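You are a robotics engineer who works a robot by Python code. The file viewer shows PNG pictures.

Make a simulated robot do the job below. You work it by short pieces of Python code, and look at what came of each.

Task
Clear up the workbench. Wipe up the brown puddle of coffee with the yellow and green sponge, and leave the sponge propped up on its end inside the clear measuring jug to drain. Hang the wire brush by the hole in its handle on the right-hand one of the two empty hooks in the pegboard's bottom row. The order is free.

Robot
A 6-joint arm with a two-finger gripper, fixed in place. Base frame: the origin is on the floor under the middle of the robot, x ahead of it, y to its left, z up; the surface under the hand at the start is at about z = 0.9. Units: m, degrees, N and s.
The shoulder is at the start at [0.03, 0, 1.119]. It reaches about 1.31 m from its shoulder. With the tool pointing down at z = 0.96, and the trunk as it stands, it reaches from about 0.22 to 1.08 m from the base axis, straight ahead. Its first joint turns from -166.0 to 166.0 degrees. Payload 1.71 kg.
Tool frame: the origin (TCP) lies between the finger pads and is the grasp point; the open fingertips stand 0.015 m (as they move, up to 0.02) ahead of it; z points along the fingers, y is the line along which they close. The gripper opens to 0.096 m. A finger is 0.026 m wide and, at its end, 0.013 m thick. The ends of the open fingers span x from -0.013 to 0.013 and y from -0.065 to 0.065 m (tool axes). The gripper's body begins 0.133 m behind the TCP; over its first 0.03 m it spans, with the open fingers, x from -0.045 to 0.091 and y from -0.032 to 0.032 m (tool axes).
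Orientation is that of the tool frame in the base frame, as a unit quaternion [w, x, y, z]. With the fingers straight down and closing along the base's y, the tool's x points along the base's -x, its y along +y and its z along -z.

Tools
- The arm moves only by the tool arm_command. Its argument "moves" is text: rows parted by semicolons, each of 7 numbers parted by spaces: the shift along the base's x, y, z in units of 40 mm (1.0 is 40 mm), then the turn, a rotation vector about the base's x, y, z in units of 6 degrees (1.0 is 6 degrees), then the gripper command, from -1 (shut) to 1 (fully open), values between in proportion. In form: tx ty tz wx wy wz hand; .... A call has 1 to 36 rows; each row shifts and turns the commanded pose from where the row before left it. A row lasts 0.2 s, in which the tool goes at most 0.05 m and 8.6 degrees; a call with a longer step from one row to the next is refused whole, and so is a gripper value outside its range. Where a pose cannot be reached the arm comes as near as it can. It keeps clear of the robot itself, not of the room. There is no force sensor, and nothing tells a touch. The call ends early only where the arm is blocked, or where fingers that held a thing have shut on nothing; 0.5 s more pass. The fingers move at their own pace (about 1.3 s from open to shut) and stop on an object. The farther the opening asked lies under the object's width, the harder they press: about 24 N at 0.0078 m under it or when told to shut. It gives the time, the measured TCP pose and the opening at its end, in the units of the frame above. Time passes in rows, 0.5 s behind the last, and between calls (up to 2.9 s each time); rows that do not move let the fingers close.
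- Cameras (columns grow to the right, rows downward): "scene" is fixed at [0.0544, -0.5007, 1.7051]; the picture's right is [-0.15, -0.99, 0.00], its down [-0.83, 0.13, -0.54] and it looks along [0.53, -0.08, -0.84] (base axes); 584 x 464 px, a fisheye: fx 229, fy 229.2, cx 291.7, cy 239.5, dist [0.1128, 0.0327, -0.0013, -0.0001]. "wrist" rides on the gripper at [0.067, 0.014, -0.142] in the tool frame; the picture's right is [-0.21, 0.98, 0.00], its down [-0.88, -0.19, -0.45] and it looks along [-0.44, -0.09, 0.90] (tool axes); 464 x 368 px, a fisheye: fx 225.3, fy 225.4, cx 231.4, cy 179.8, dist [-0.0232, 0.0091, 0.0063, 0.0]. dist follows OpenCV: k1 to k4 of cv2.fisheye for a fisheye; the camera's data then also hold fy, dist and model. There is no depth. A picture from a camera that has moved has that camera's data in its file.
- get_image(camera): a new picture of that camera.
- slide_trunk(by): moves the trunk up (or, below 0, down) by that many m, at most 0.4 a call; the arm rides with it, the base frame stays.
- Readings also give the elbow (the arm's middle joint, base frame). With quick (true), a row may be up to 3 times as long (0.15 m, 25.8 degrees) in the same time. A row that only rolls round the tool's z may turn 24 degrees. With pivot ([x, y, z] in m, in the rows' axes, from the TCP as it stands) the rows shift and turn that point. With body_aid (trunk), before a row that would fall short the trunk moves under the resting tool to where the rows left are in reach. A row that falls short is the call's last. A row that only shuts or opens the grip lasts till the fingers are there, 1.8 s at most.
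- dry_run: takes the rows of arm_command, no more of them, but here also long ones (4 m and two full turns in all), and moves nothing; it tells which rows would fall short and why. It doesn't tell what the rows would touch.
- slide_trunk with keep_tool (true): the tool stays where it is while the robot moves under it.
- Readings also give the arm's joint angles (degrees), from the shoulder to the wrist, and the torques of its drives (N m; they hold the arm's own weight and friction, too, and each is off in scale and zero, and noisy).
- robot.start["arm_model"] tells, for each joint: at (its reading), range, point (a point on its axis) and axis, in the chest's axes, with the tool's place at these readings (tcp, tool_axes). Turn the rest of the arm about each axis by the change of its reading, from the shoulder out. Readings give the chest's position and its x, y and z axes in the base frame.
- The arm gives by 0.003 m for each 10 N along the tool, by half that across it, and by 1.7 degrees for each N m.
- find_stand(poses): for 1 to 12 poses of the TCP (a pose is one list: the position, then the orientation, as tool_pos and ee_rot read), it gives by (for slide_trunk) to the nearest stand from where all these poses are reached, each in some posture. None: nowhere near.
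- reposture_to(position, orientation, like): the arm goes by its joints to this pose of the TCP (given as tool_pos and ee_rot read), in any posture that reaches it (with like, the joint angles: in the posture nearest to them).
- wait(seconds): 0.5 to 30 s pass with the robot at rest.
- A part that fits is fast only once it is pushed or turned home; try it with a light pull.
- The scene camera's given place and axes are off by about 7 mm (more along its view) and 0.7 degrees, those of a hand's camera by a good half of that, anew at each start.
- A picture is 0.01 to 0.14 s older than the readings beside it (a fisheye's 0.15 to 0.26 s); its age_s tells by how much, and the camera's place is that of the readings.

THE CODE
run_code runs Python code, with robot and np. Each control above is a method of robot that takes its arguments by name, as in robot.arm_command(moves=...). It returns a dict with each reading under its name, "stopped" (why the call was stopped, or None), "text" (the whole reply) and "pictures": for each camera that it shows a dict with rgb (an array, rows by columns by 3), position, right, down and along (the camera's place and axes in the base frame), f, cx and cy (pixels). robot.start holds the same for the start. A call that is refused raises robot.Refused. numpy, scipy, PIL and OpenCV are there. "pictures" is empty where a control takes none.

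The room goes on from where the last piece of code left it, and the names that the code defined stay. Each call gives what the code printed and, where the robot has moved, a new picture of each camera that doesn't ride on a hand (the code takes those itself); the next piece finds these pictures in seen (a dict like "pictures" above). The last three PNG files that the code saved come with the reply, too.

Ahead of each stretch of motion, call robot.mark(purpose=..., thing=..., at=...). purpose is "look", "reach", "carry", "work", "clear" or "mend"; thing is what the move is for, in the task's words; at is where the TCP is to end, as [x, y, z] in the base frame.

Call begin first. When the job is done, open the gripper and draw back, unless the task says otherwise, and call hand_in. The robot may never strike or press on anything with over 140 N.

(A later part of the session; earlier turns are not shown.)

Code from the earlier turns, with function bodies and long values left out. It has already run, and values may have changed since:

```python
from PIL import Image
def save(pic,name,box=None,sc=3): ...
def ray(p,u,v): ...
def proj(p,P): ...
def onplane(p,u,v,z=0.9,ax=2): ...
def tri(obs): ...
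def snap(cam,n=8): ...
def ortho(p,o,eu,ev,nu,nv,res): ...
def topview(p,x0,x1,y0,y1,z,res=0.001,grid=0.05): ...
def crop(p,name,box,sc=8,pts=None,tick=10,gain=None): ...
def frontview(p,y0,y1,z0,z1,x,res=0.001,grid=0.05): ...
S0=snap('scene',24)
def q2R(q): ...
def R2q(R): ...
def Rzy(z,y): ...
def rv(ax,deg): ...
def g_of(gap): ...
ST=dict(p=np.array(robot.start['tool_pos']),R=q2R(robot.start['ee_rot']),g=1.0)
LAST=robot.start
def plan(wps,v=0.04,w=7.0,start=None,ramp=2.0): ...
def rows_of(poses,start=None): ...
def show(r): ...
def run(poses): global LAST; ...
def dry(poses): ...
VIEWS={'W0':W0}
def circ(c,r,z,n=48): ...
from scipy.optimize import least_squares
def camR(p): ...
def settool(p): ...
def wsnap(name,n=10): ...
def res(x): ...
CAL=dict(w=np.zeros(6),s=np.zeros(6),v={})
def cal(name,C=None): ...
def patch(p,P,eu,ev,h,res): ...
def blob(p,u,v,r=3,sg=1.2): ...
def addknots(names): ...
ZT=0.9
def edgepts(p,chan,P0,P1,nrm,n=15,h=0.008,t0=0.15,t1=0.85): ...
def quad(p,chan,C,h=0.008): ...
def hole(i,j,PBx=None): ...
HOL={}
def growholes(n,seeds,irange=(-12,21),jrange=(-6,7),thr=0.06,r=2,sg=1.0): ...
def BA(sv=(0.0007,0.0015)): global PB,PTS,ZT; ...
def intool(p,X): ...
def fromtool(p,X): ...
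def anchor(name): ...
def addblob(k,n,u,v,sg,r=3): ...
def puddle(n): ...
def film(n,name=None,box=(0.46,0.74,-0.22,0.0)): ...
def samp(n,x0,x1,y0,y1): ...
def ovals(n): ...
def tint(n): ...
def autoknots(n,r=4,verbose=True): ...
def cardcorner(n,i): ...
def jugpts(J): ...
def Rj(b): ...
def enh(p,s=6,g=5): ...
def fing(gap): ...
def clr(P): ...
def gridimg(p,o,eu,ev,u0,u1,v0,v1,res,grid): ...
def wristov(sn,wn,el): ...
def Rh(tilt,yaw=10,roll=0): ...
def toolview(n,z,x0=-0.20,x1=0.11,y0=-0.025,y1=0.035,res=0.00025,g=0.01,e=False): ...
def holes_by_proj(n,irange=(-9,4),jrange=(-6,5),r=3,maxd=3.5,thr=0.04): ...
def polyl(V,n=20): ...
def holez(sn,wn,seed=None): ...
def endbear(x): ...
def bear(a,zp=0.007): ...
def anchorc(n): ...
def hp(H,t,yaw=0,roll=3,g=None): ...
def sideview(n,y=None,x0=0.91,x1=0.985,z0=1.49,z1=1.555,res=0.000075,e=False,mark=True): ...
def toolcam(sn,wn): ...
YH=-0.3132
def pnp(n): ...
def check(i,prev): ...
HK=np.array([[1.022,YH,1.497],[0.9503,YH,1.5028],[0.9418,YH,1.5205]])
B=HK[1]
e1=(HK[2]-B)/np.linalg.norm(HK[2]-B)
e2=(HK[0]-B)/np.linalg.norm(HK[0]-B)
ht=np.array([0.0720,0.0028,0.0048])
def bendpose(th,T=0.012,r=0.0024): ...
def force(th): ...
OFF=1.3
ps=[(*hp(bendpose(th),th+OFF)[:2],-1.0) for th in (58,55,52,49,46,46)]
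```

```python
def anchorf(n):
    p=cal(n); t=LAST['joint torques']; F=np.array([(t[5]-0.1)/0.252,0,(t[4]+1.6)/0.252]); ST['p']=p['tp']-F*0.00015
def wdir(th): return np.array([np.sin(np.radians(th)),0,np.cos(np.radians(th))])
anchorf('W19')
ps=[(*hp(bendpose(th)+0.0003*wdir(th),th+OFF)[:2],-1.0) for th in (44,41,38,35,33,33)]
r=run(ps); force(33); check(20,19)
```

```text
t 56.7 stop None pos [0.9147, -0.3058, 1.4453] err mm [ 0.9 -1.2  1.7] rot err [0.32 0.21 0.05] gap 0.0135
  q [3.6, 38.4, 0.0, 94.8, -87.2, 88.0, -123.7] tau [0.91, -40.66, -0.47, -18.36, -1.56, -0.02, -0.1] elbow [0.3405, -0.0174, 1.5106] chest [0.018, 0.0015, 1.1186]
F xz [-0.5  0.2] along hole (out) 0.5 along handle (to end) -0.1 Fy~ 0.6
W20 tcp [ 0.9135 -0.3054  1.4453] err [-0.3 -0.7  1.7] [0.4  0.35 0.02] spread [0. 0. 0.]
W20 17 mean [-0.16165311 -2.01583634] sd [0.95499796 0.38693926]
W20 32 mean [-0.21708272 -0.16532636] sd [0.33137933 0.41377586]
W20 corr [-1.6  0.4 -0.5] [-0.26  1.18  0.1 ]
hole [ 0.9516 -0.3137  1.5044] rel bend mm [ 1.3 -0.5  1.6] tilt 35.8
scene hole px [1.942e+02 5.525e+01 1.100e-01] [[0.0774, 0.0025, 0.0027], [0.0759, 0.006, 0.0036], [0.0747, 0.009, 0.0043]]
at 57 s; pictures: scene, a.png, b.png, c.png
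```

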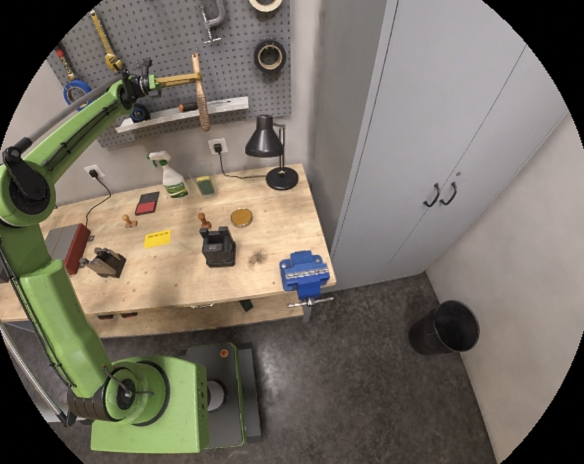

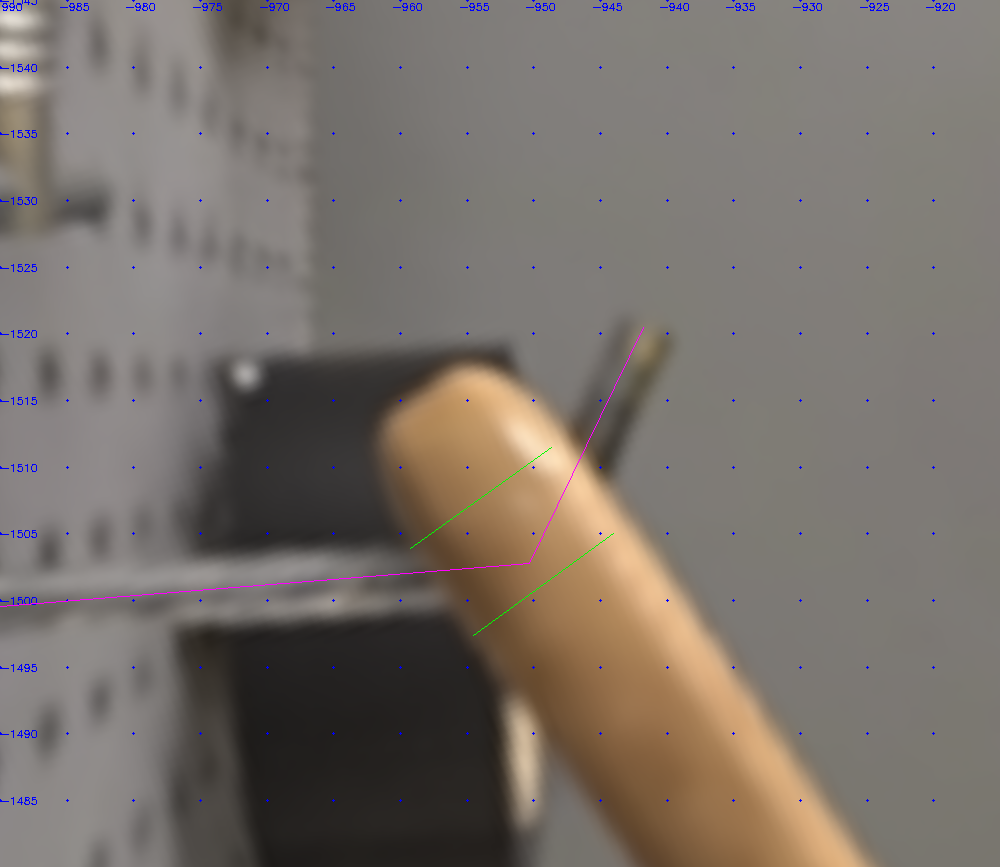

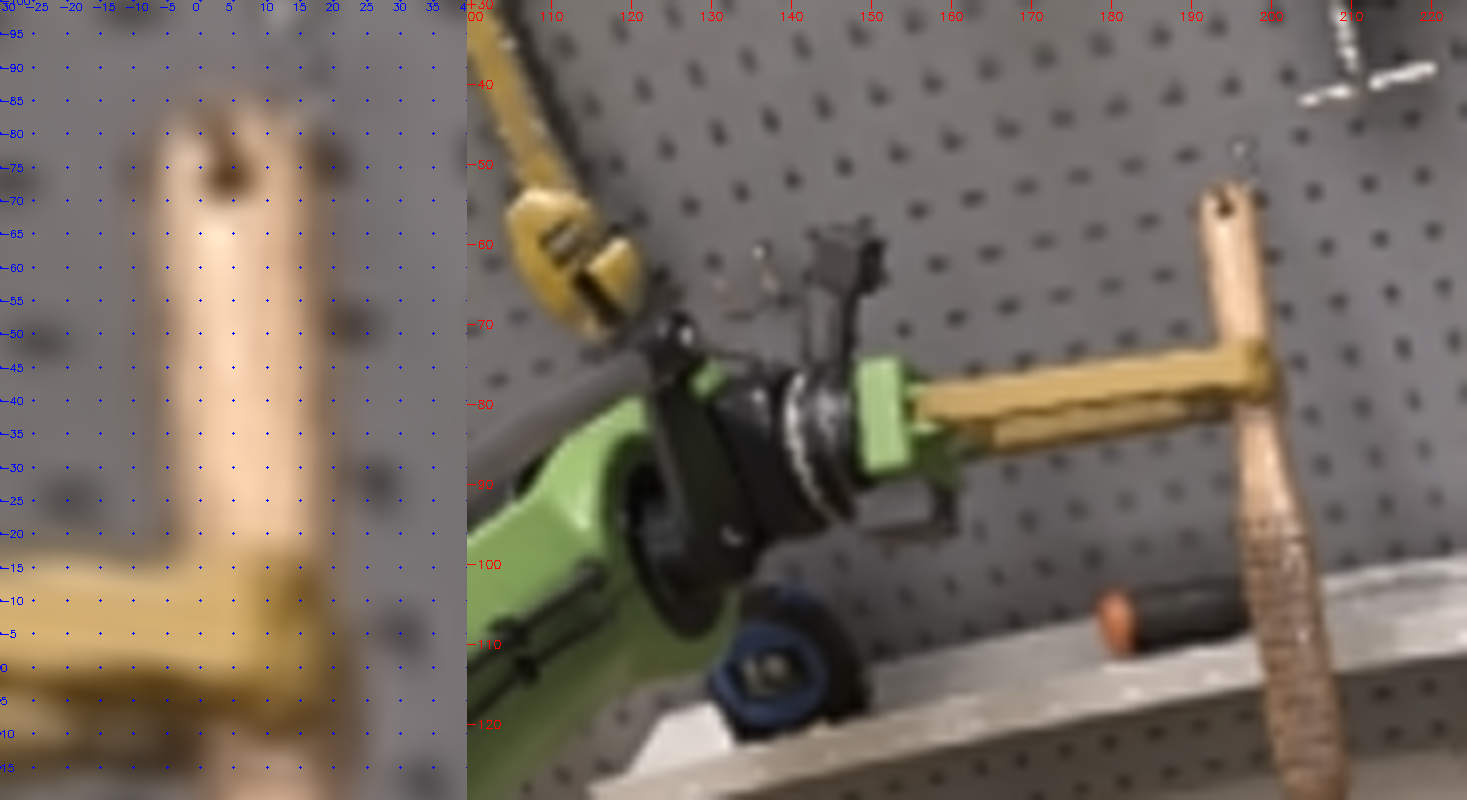

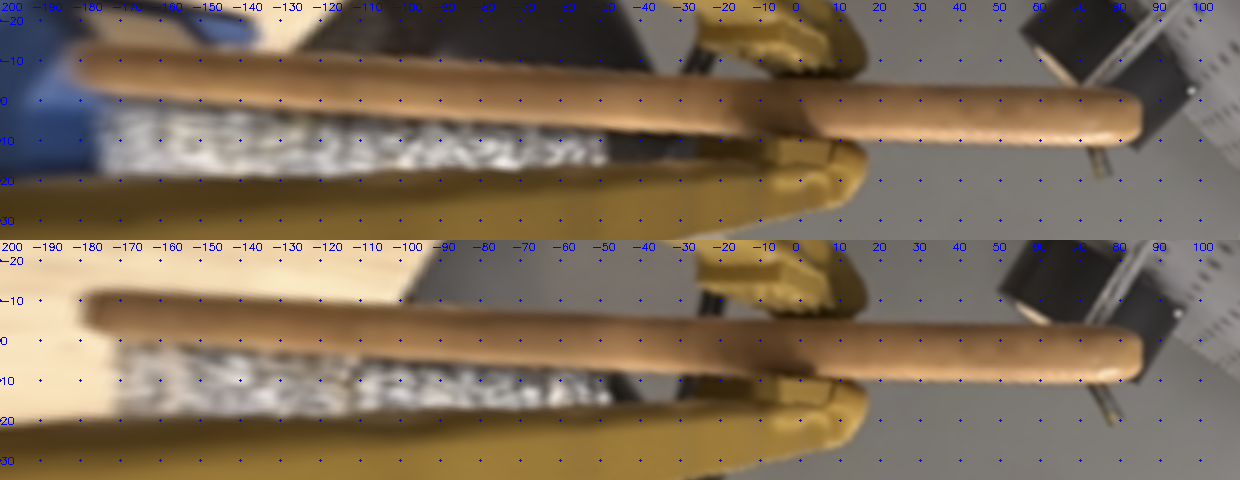

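```python
anchorc('W20'); OFF=2.0; ht=np.array([0.0720,0.0033,0.0043])
seq=[(bendpose(30),30,0),(bendpose(26),26,1),(bendpose(22),22,2.5),(bendpose(18)+e2*0.0008,18.5,4.5),(B+e2*0.008+[0,0,0.0002],15.5,6.5),(B+e2*0.0095,14,7.5),(B+e2*0.0095,14,7.5)]
ps=[(*hp(H+0.0003*wdir(th),th+OFF,yw,2.5)[:2],-1.0) for H,th,yw in seq]
for q,Q,g in ps: print(np.round(q,4),'wrist',np.round(q+Q.apply([0,0,-0.252]),3))
robot.mark(purpose='carry',thing='wire brush',at=ps[-1][0].tolist())
r=run(ps); force(14); check(21,20)
save(VIEWS['W21'],'c.png',None,3)
```

```text
[ 0.9173 -0.3058  1.4414] wrist [ 0.923 -0.054  1.451]
[ 0.9225 -0.3057  1.4387] wrist [ 0.924 -0.054  1.45 ]
[ 0.9278 -0.3056  1.4364] wrist [ 0.922 -0.054  1.451]
[ 0.9334 -0.3055  1.4347] wrist [ 0.919 -0.055  1.452]
[ 0.9391 -0.3054  1.4335] wrist [ 0.915 -0.055  1.453]
[ 0.9423 -0.3054  1.4327] wrist [ 0.914 -0.056  1.452]
[ 0.9423 -0.3054  1.4327] wrist [ 0.914 -0.056  1.452]
t 58.2 stop None pos [0.9455, -0.3066, 1.4324] err mm [ 3.2 -1.2 -0.3] rot err [ 0.44 -1.05 -0.06] gap 0.0131
  q [3.8, 37.8, 0.0, 95.6, -85.2, 79.5, -104.8] tau [0.39, -39.9, -0.39, -18.21, -1.27, -0.42, -0.01] elbow [0.3335, -0.02, 1.5117] chest [0.0178, 0.0015, 1.1187]
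F xz [-2.1  1.3] along hole (out) 2.3 along handle (to end) 0.8 Fy~ 0.6
W21 tcp [ 0.9436 -0.3058  1.4331] err [ 1.3 -0.4  0.4] [ 0.56 -0.89  0.  ] spread [0. 0. 0.]
W21 42 mean [-1.79098019 -0.64660209] sd [0.55343511 0.73827197]
W21 51 mean [-0.06290589  0.07691223] sd [0.29961646 0.46832066]
W21 corr [-1.5 -0.2 -0.4] [-0.26  0.43 -0.38]
hole [ 0.9591 -0.3143  1.5024] rel bend mm [ 8.8 -1.1 -0.4] tilt 15.5
scene hole px [1.9523e+02 5.6800e+01 1.8000e-01] [[0.0718, 0.0025, 0.0032], [0.0717, 0.006, 0.0034], [0.0716, 0.009, 0.0036]]
at 58 s; pictures: scene, a.png, b.png, c.png
```

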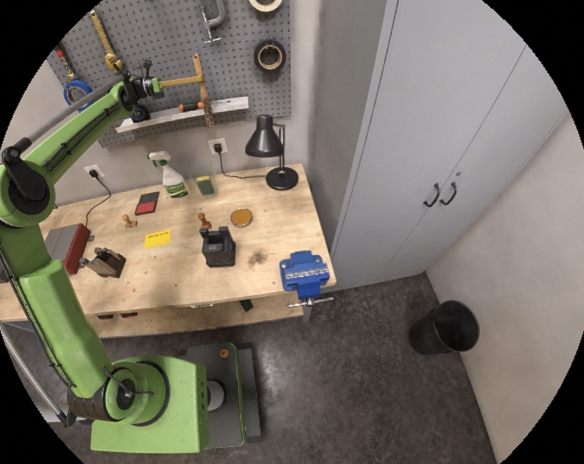

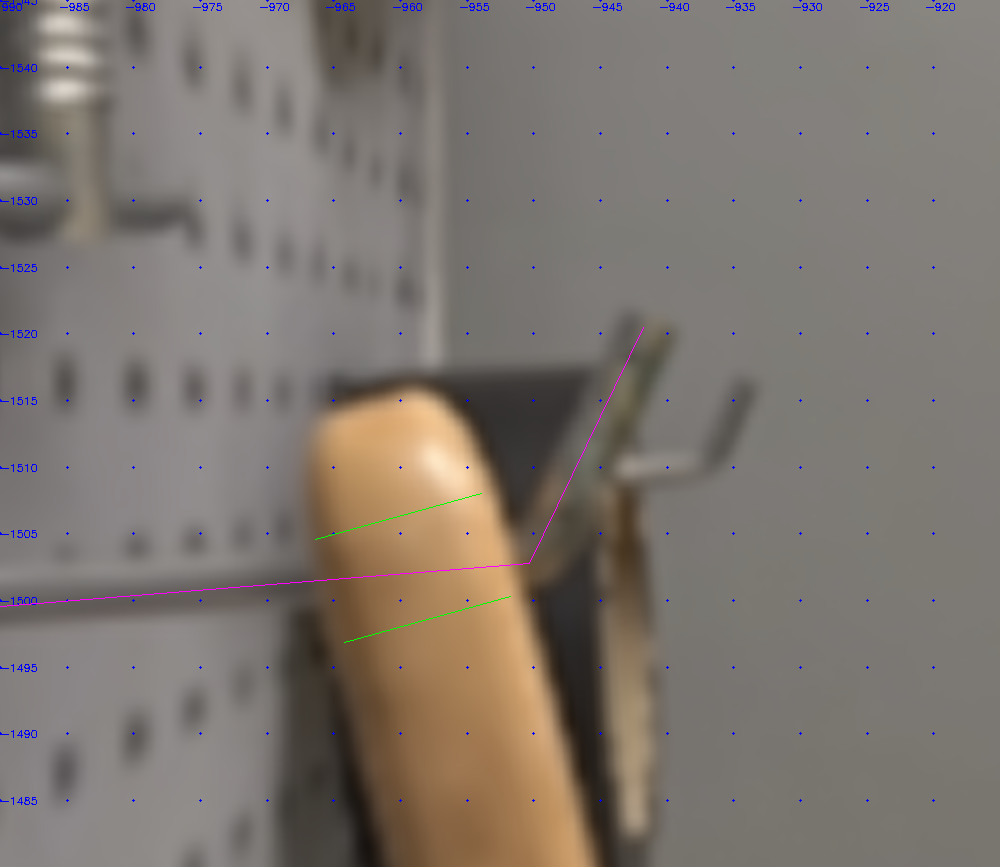

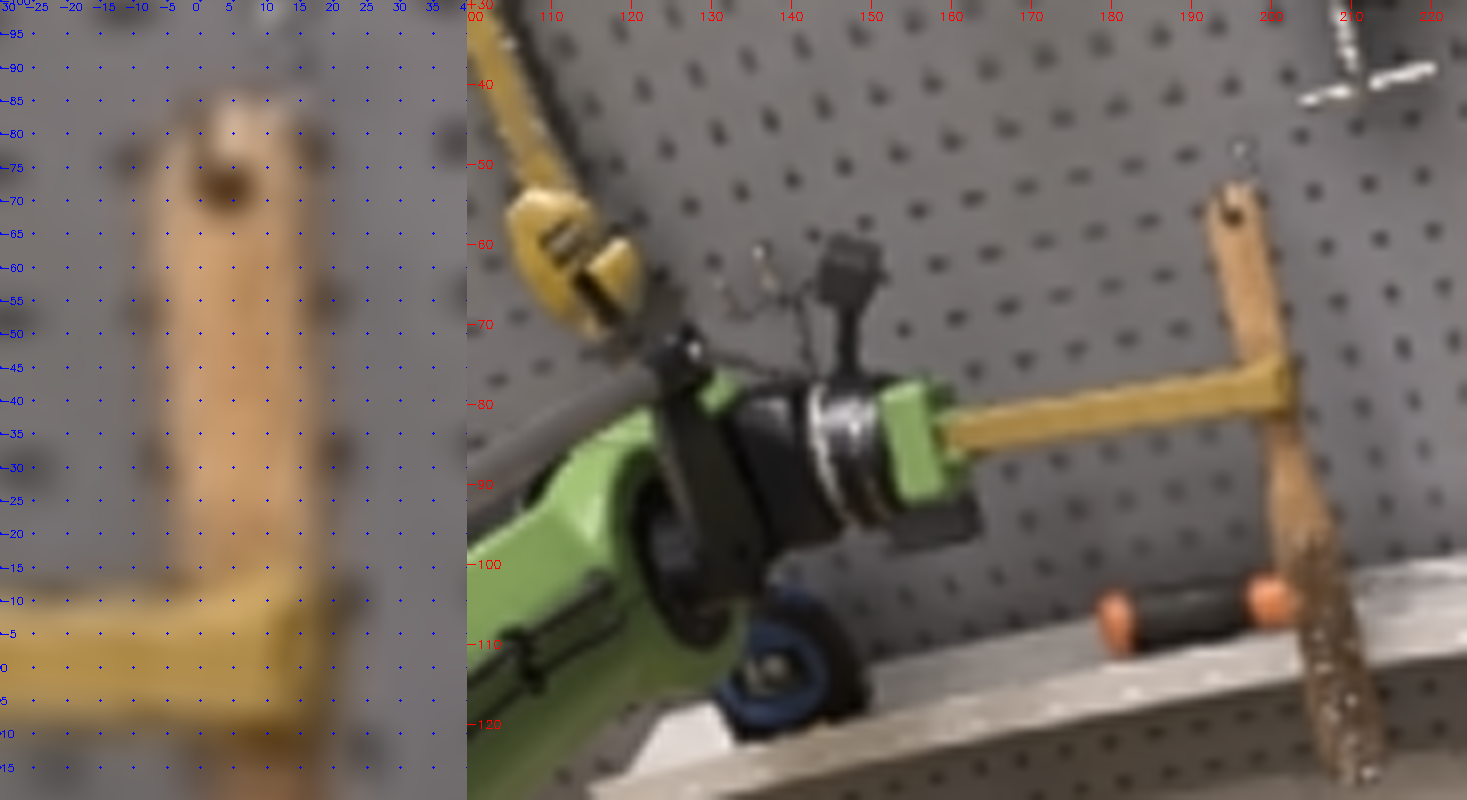

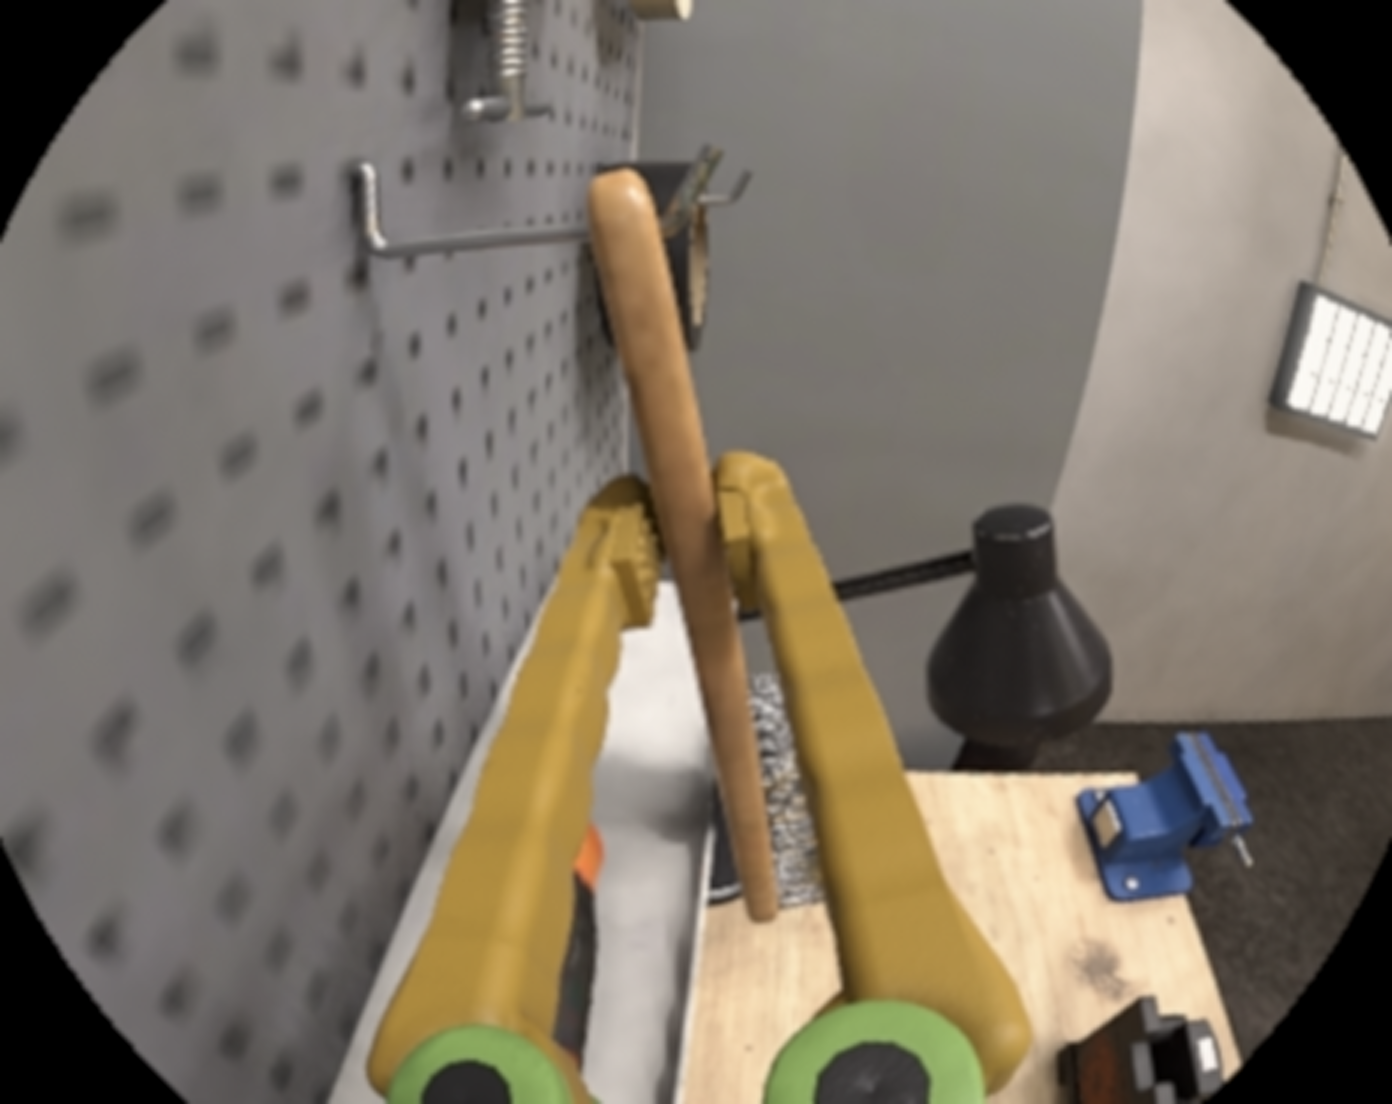

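```python
anchorc('W21'); p0=ST['p'].copy(); R0=ST['R']; zt=R0.as_matrix()[:,2]
PE=np.array([0.78,-0.225,1.455])
robot.mark(purpose='clear',thing='wire brush',at=PE.tolist())
g=g_of(0.045)
ps=[(p0,R0,g),(p0,R0,g)]+plan([(p0-zt*0.036,R0,g),(p0-zt*0.056+[-0.03,0,0.002],R0,g_of(0.055)),(PE,R0,1.0)],v=0.026,start=dict(p=p0,R=R0,g=g)); ps+=[ps[-1]]
print(np.round([R0.inv().apply(q-p0) for q,_,_ in ps],3)[:8])
r=run(ps)
W22=wsnap('W22',20); S22=snap('scene',20); VIEWS['S22']=S22
save(W22,'a.png',None,3); crop(S22,'b.png',(90,10,240,210),5)
```

```text
[[ 0.     0.     0.   ]
 [ 0.     0.     0.   ]
 [ 0.    -0.001 -0.01 ]
 [ 0.    -0.001 -0.031]
 [-0.003  0.012 -0.05 ]
 [-0.007  0.033 -0.061]
 [-0.011  0.054 -0.071]
 [-0.015  0.076 -0.08 ]]
t 61.9 stop None pos [0.7818, -0.2266, 1.4566] err mm [ 1.8 -1.6  1.6] rot err [ 0.11 -0.95  0.78] gap 0.0962
  q [-1.9, 17.7, 0.0, 103.3, -85.4, 84.8, -104.0] tau [0.71, -29.13, -0.48, -17.87, -1.36, 0.14, -0.05] elbow [0.1822, 0.0059, 1.5949] chest [0.0176, 0.0015, 1.1187]
W22 tcp [ 0.7835 -0.2247  1.4558] err [3.5 0.3 0.8] [ 0.23 -0.61  0.79] spread [0. 0. 0.]
at 62 s; pictures: scene, a.png, b.png
```

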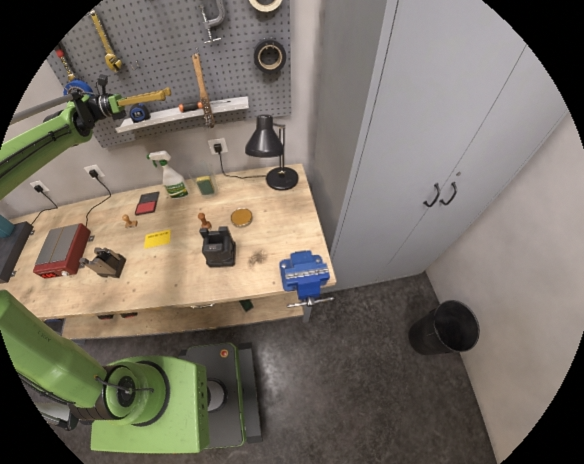

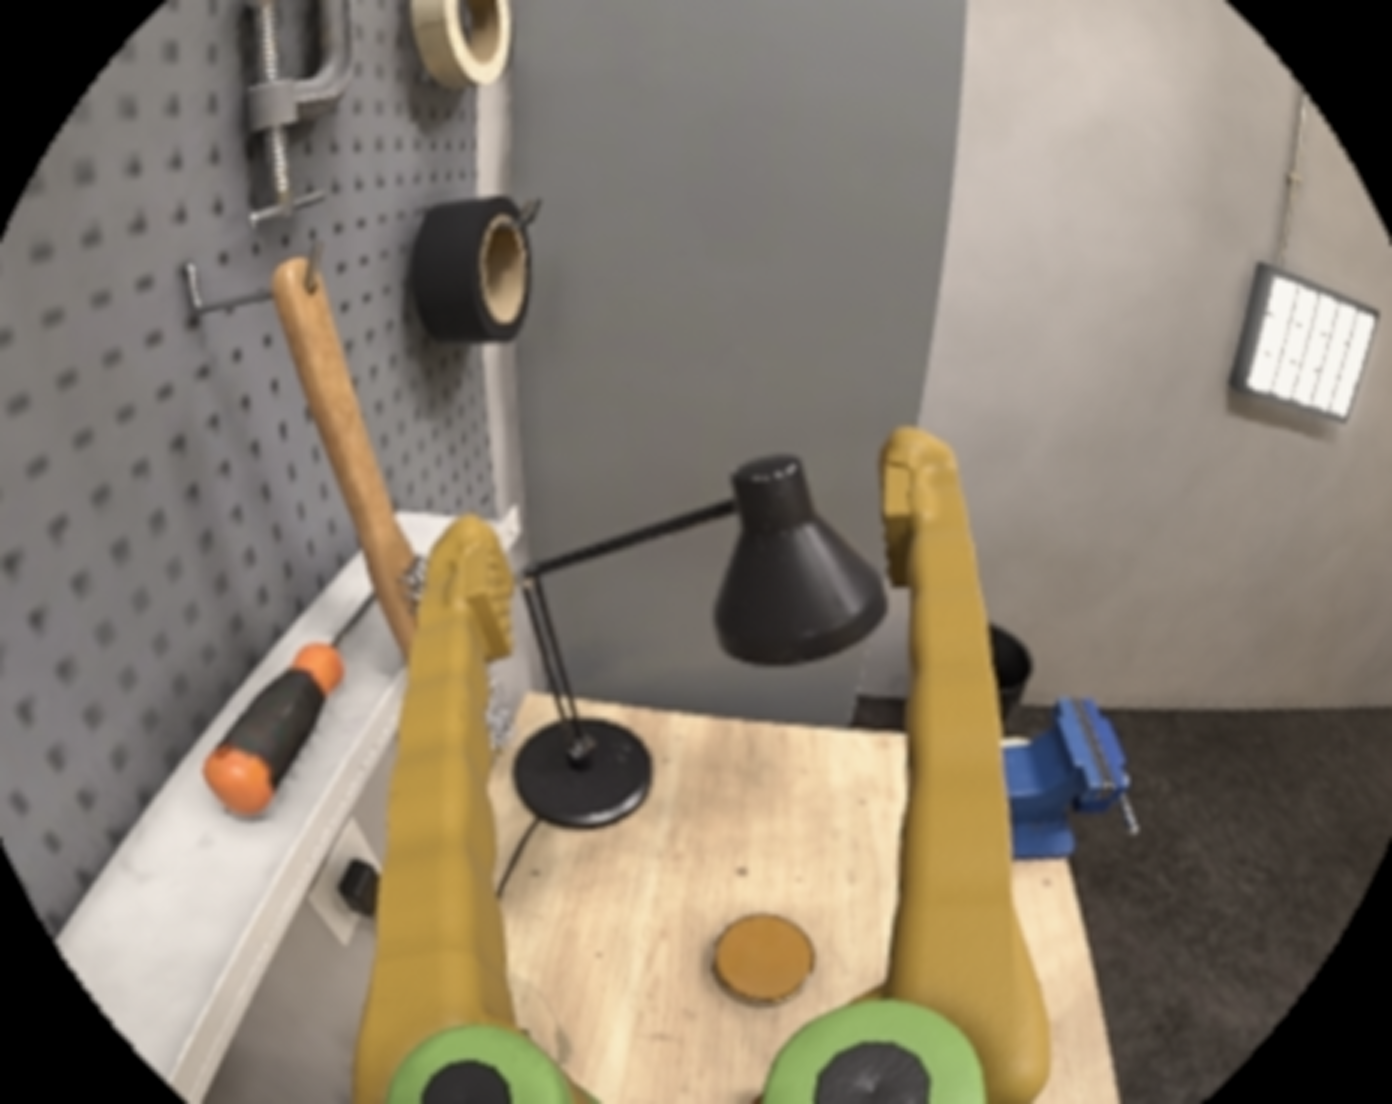

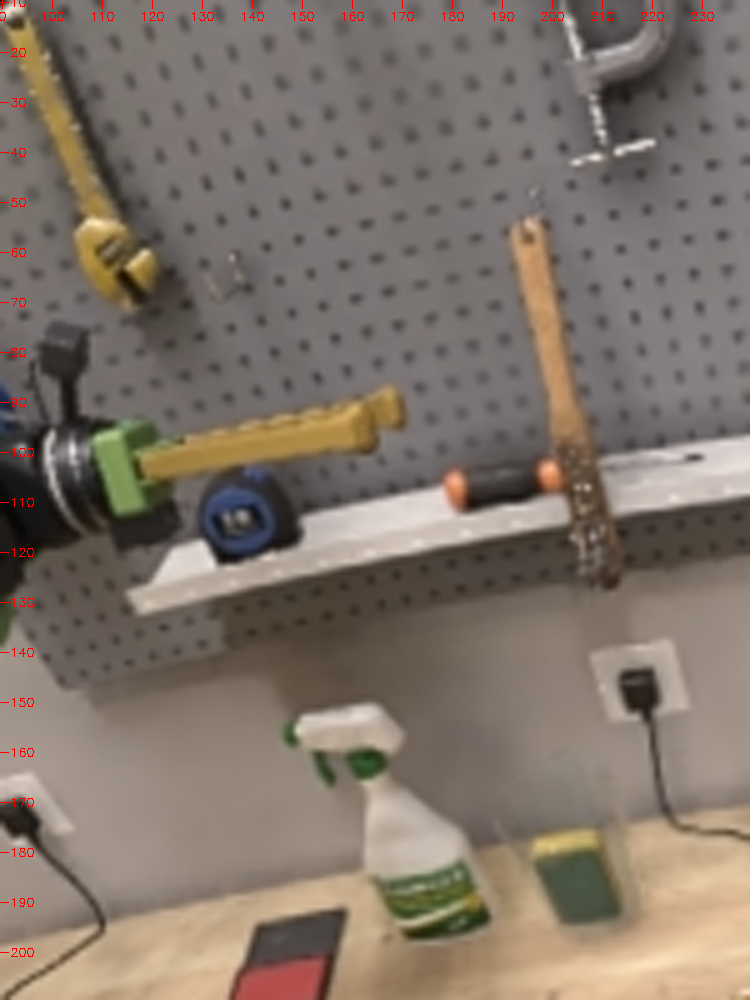

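```python
S23=snap('scene',24); VIEWS['S23']=S23; W23=wsnap('W23',20)
print('brush change',np.abs(W23['rgb'][75:220,80:140]-W22['rgb'][75:220,80:140]).mean()); tint('S23')
d=np.abs(S23['rgb']*np.median(S0['rgb'][150:300,100:300]/(S23['rgb'][150:300,100:300]+1))-S0['rgb'])
save(np.clip(d*4,0,255),'a.png',(0,0,350,330),3)
Image.fromarray(topview(cal('S23'),0.33,1.03,-0.7,0.4,ZT,0.001,None)).save('b.png')
crop(W23,'c.png',(50,60,140,140),9)
```

```text
W23 tcp [ 0.7835 -0.2247  1.4558] err [3.5 0.3 0.8] [ 0.23 -0.61  0.79] spread [0. 0. 0.]
brush change 2.94236398467433
S23 0.9868
at 62 s; pictures: a.png, b.png, c.png
```

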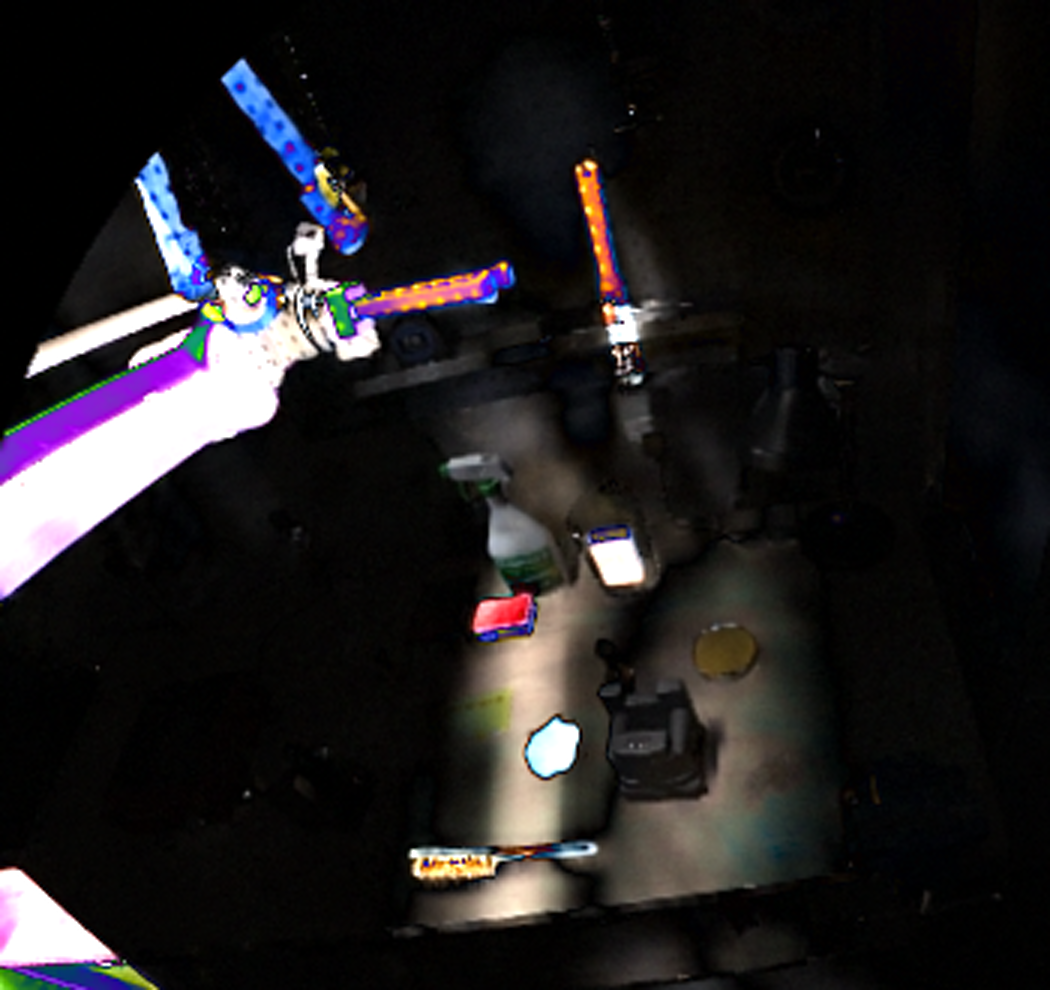

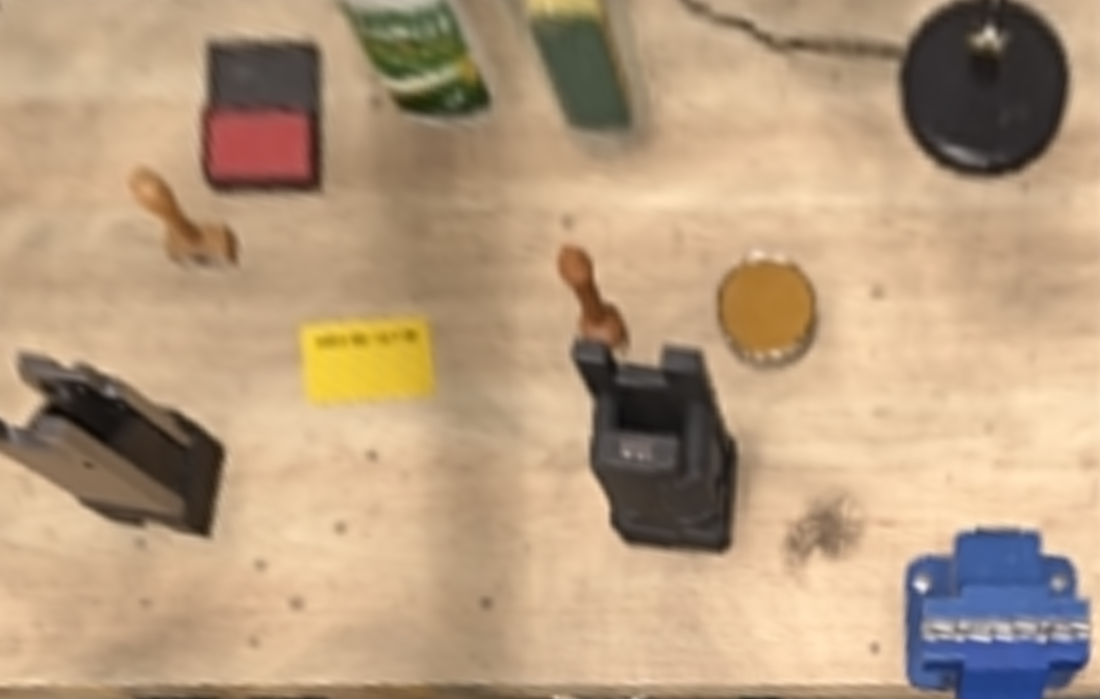

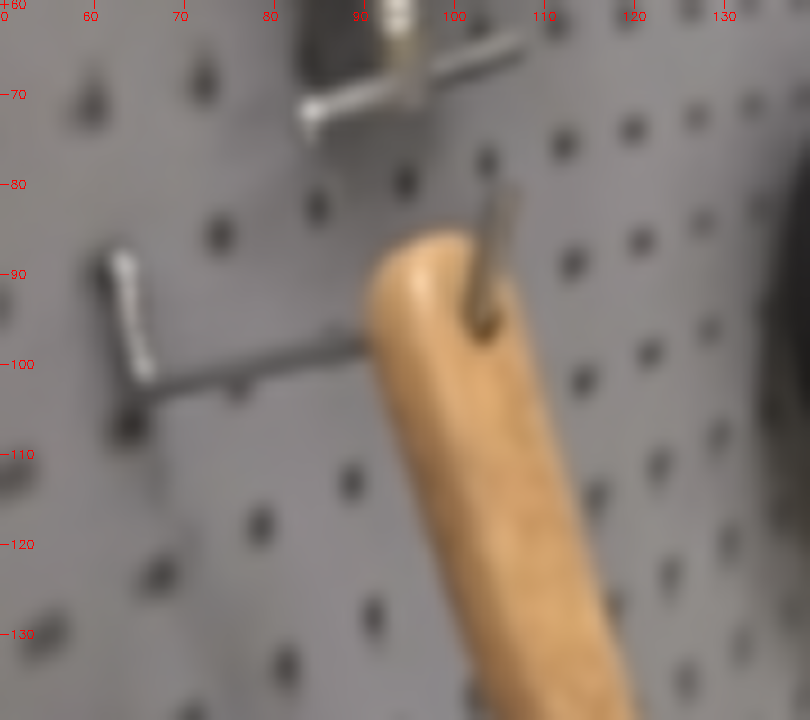

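Request:
hand_in()

```text
Handed in.
```

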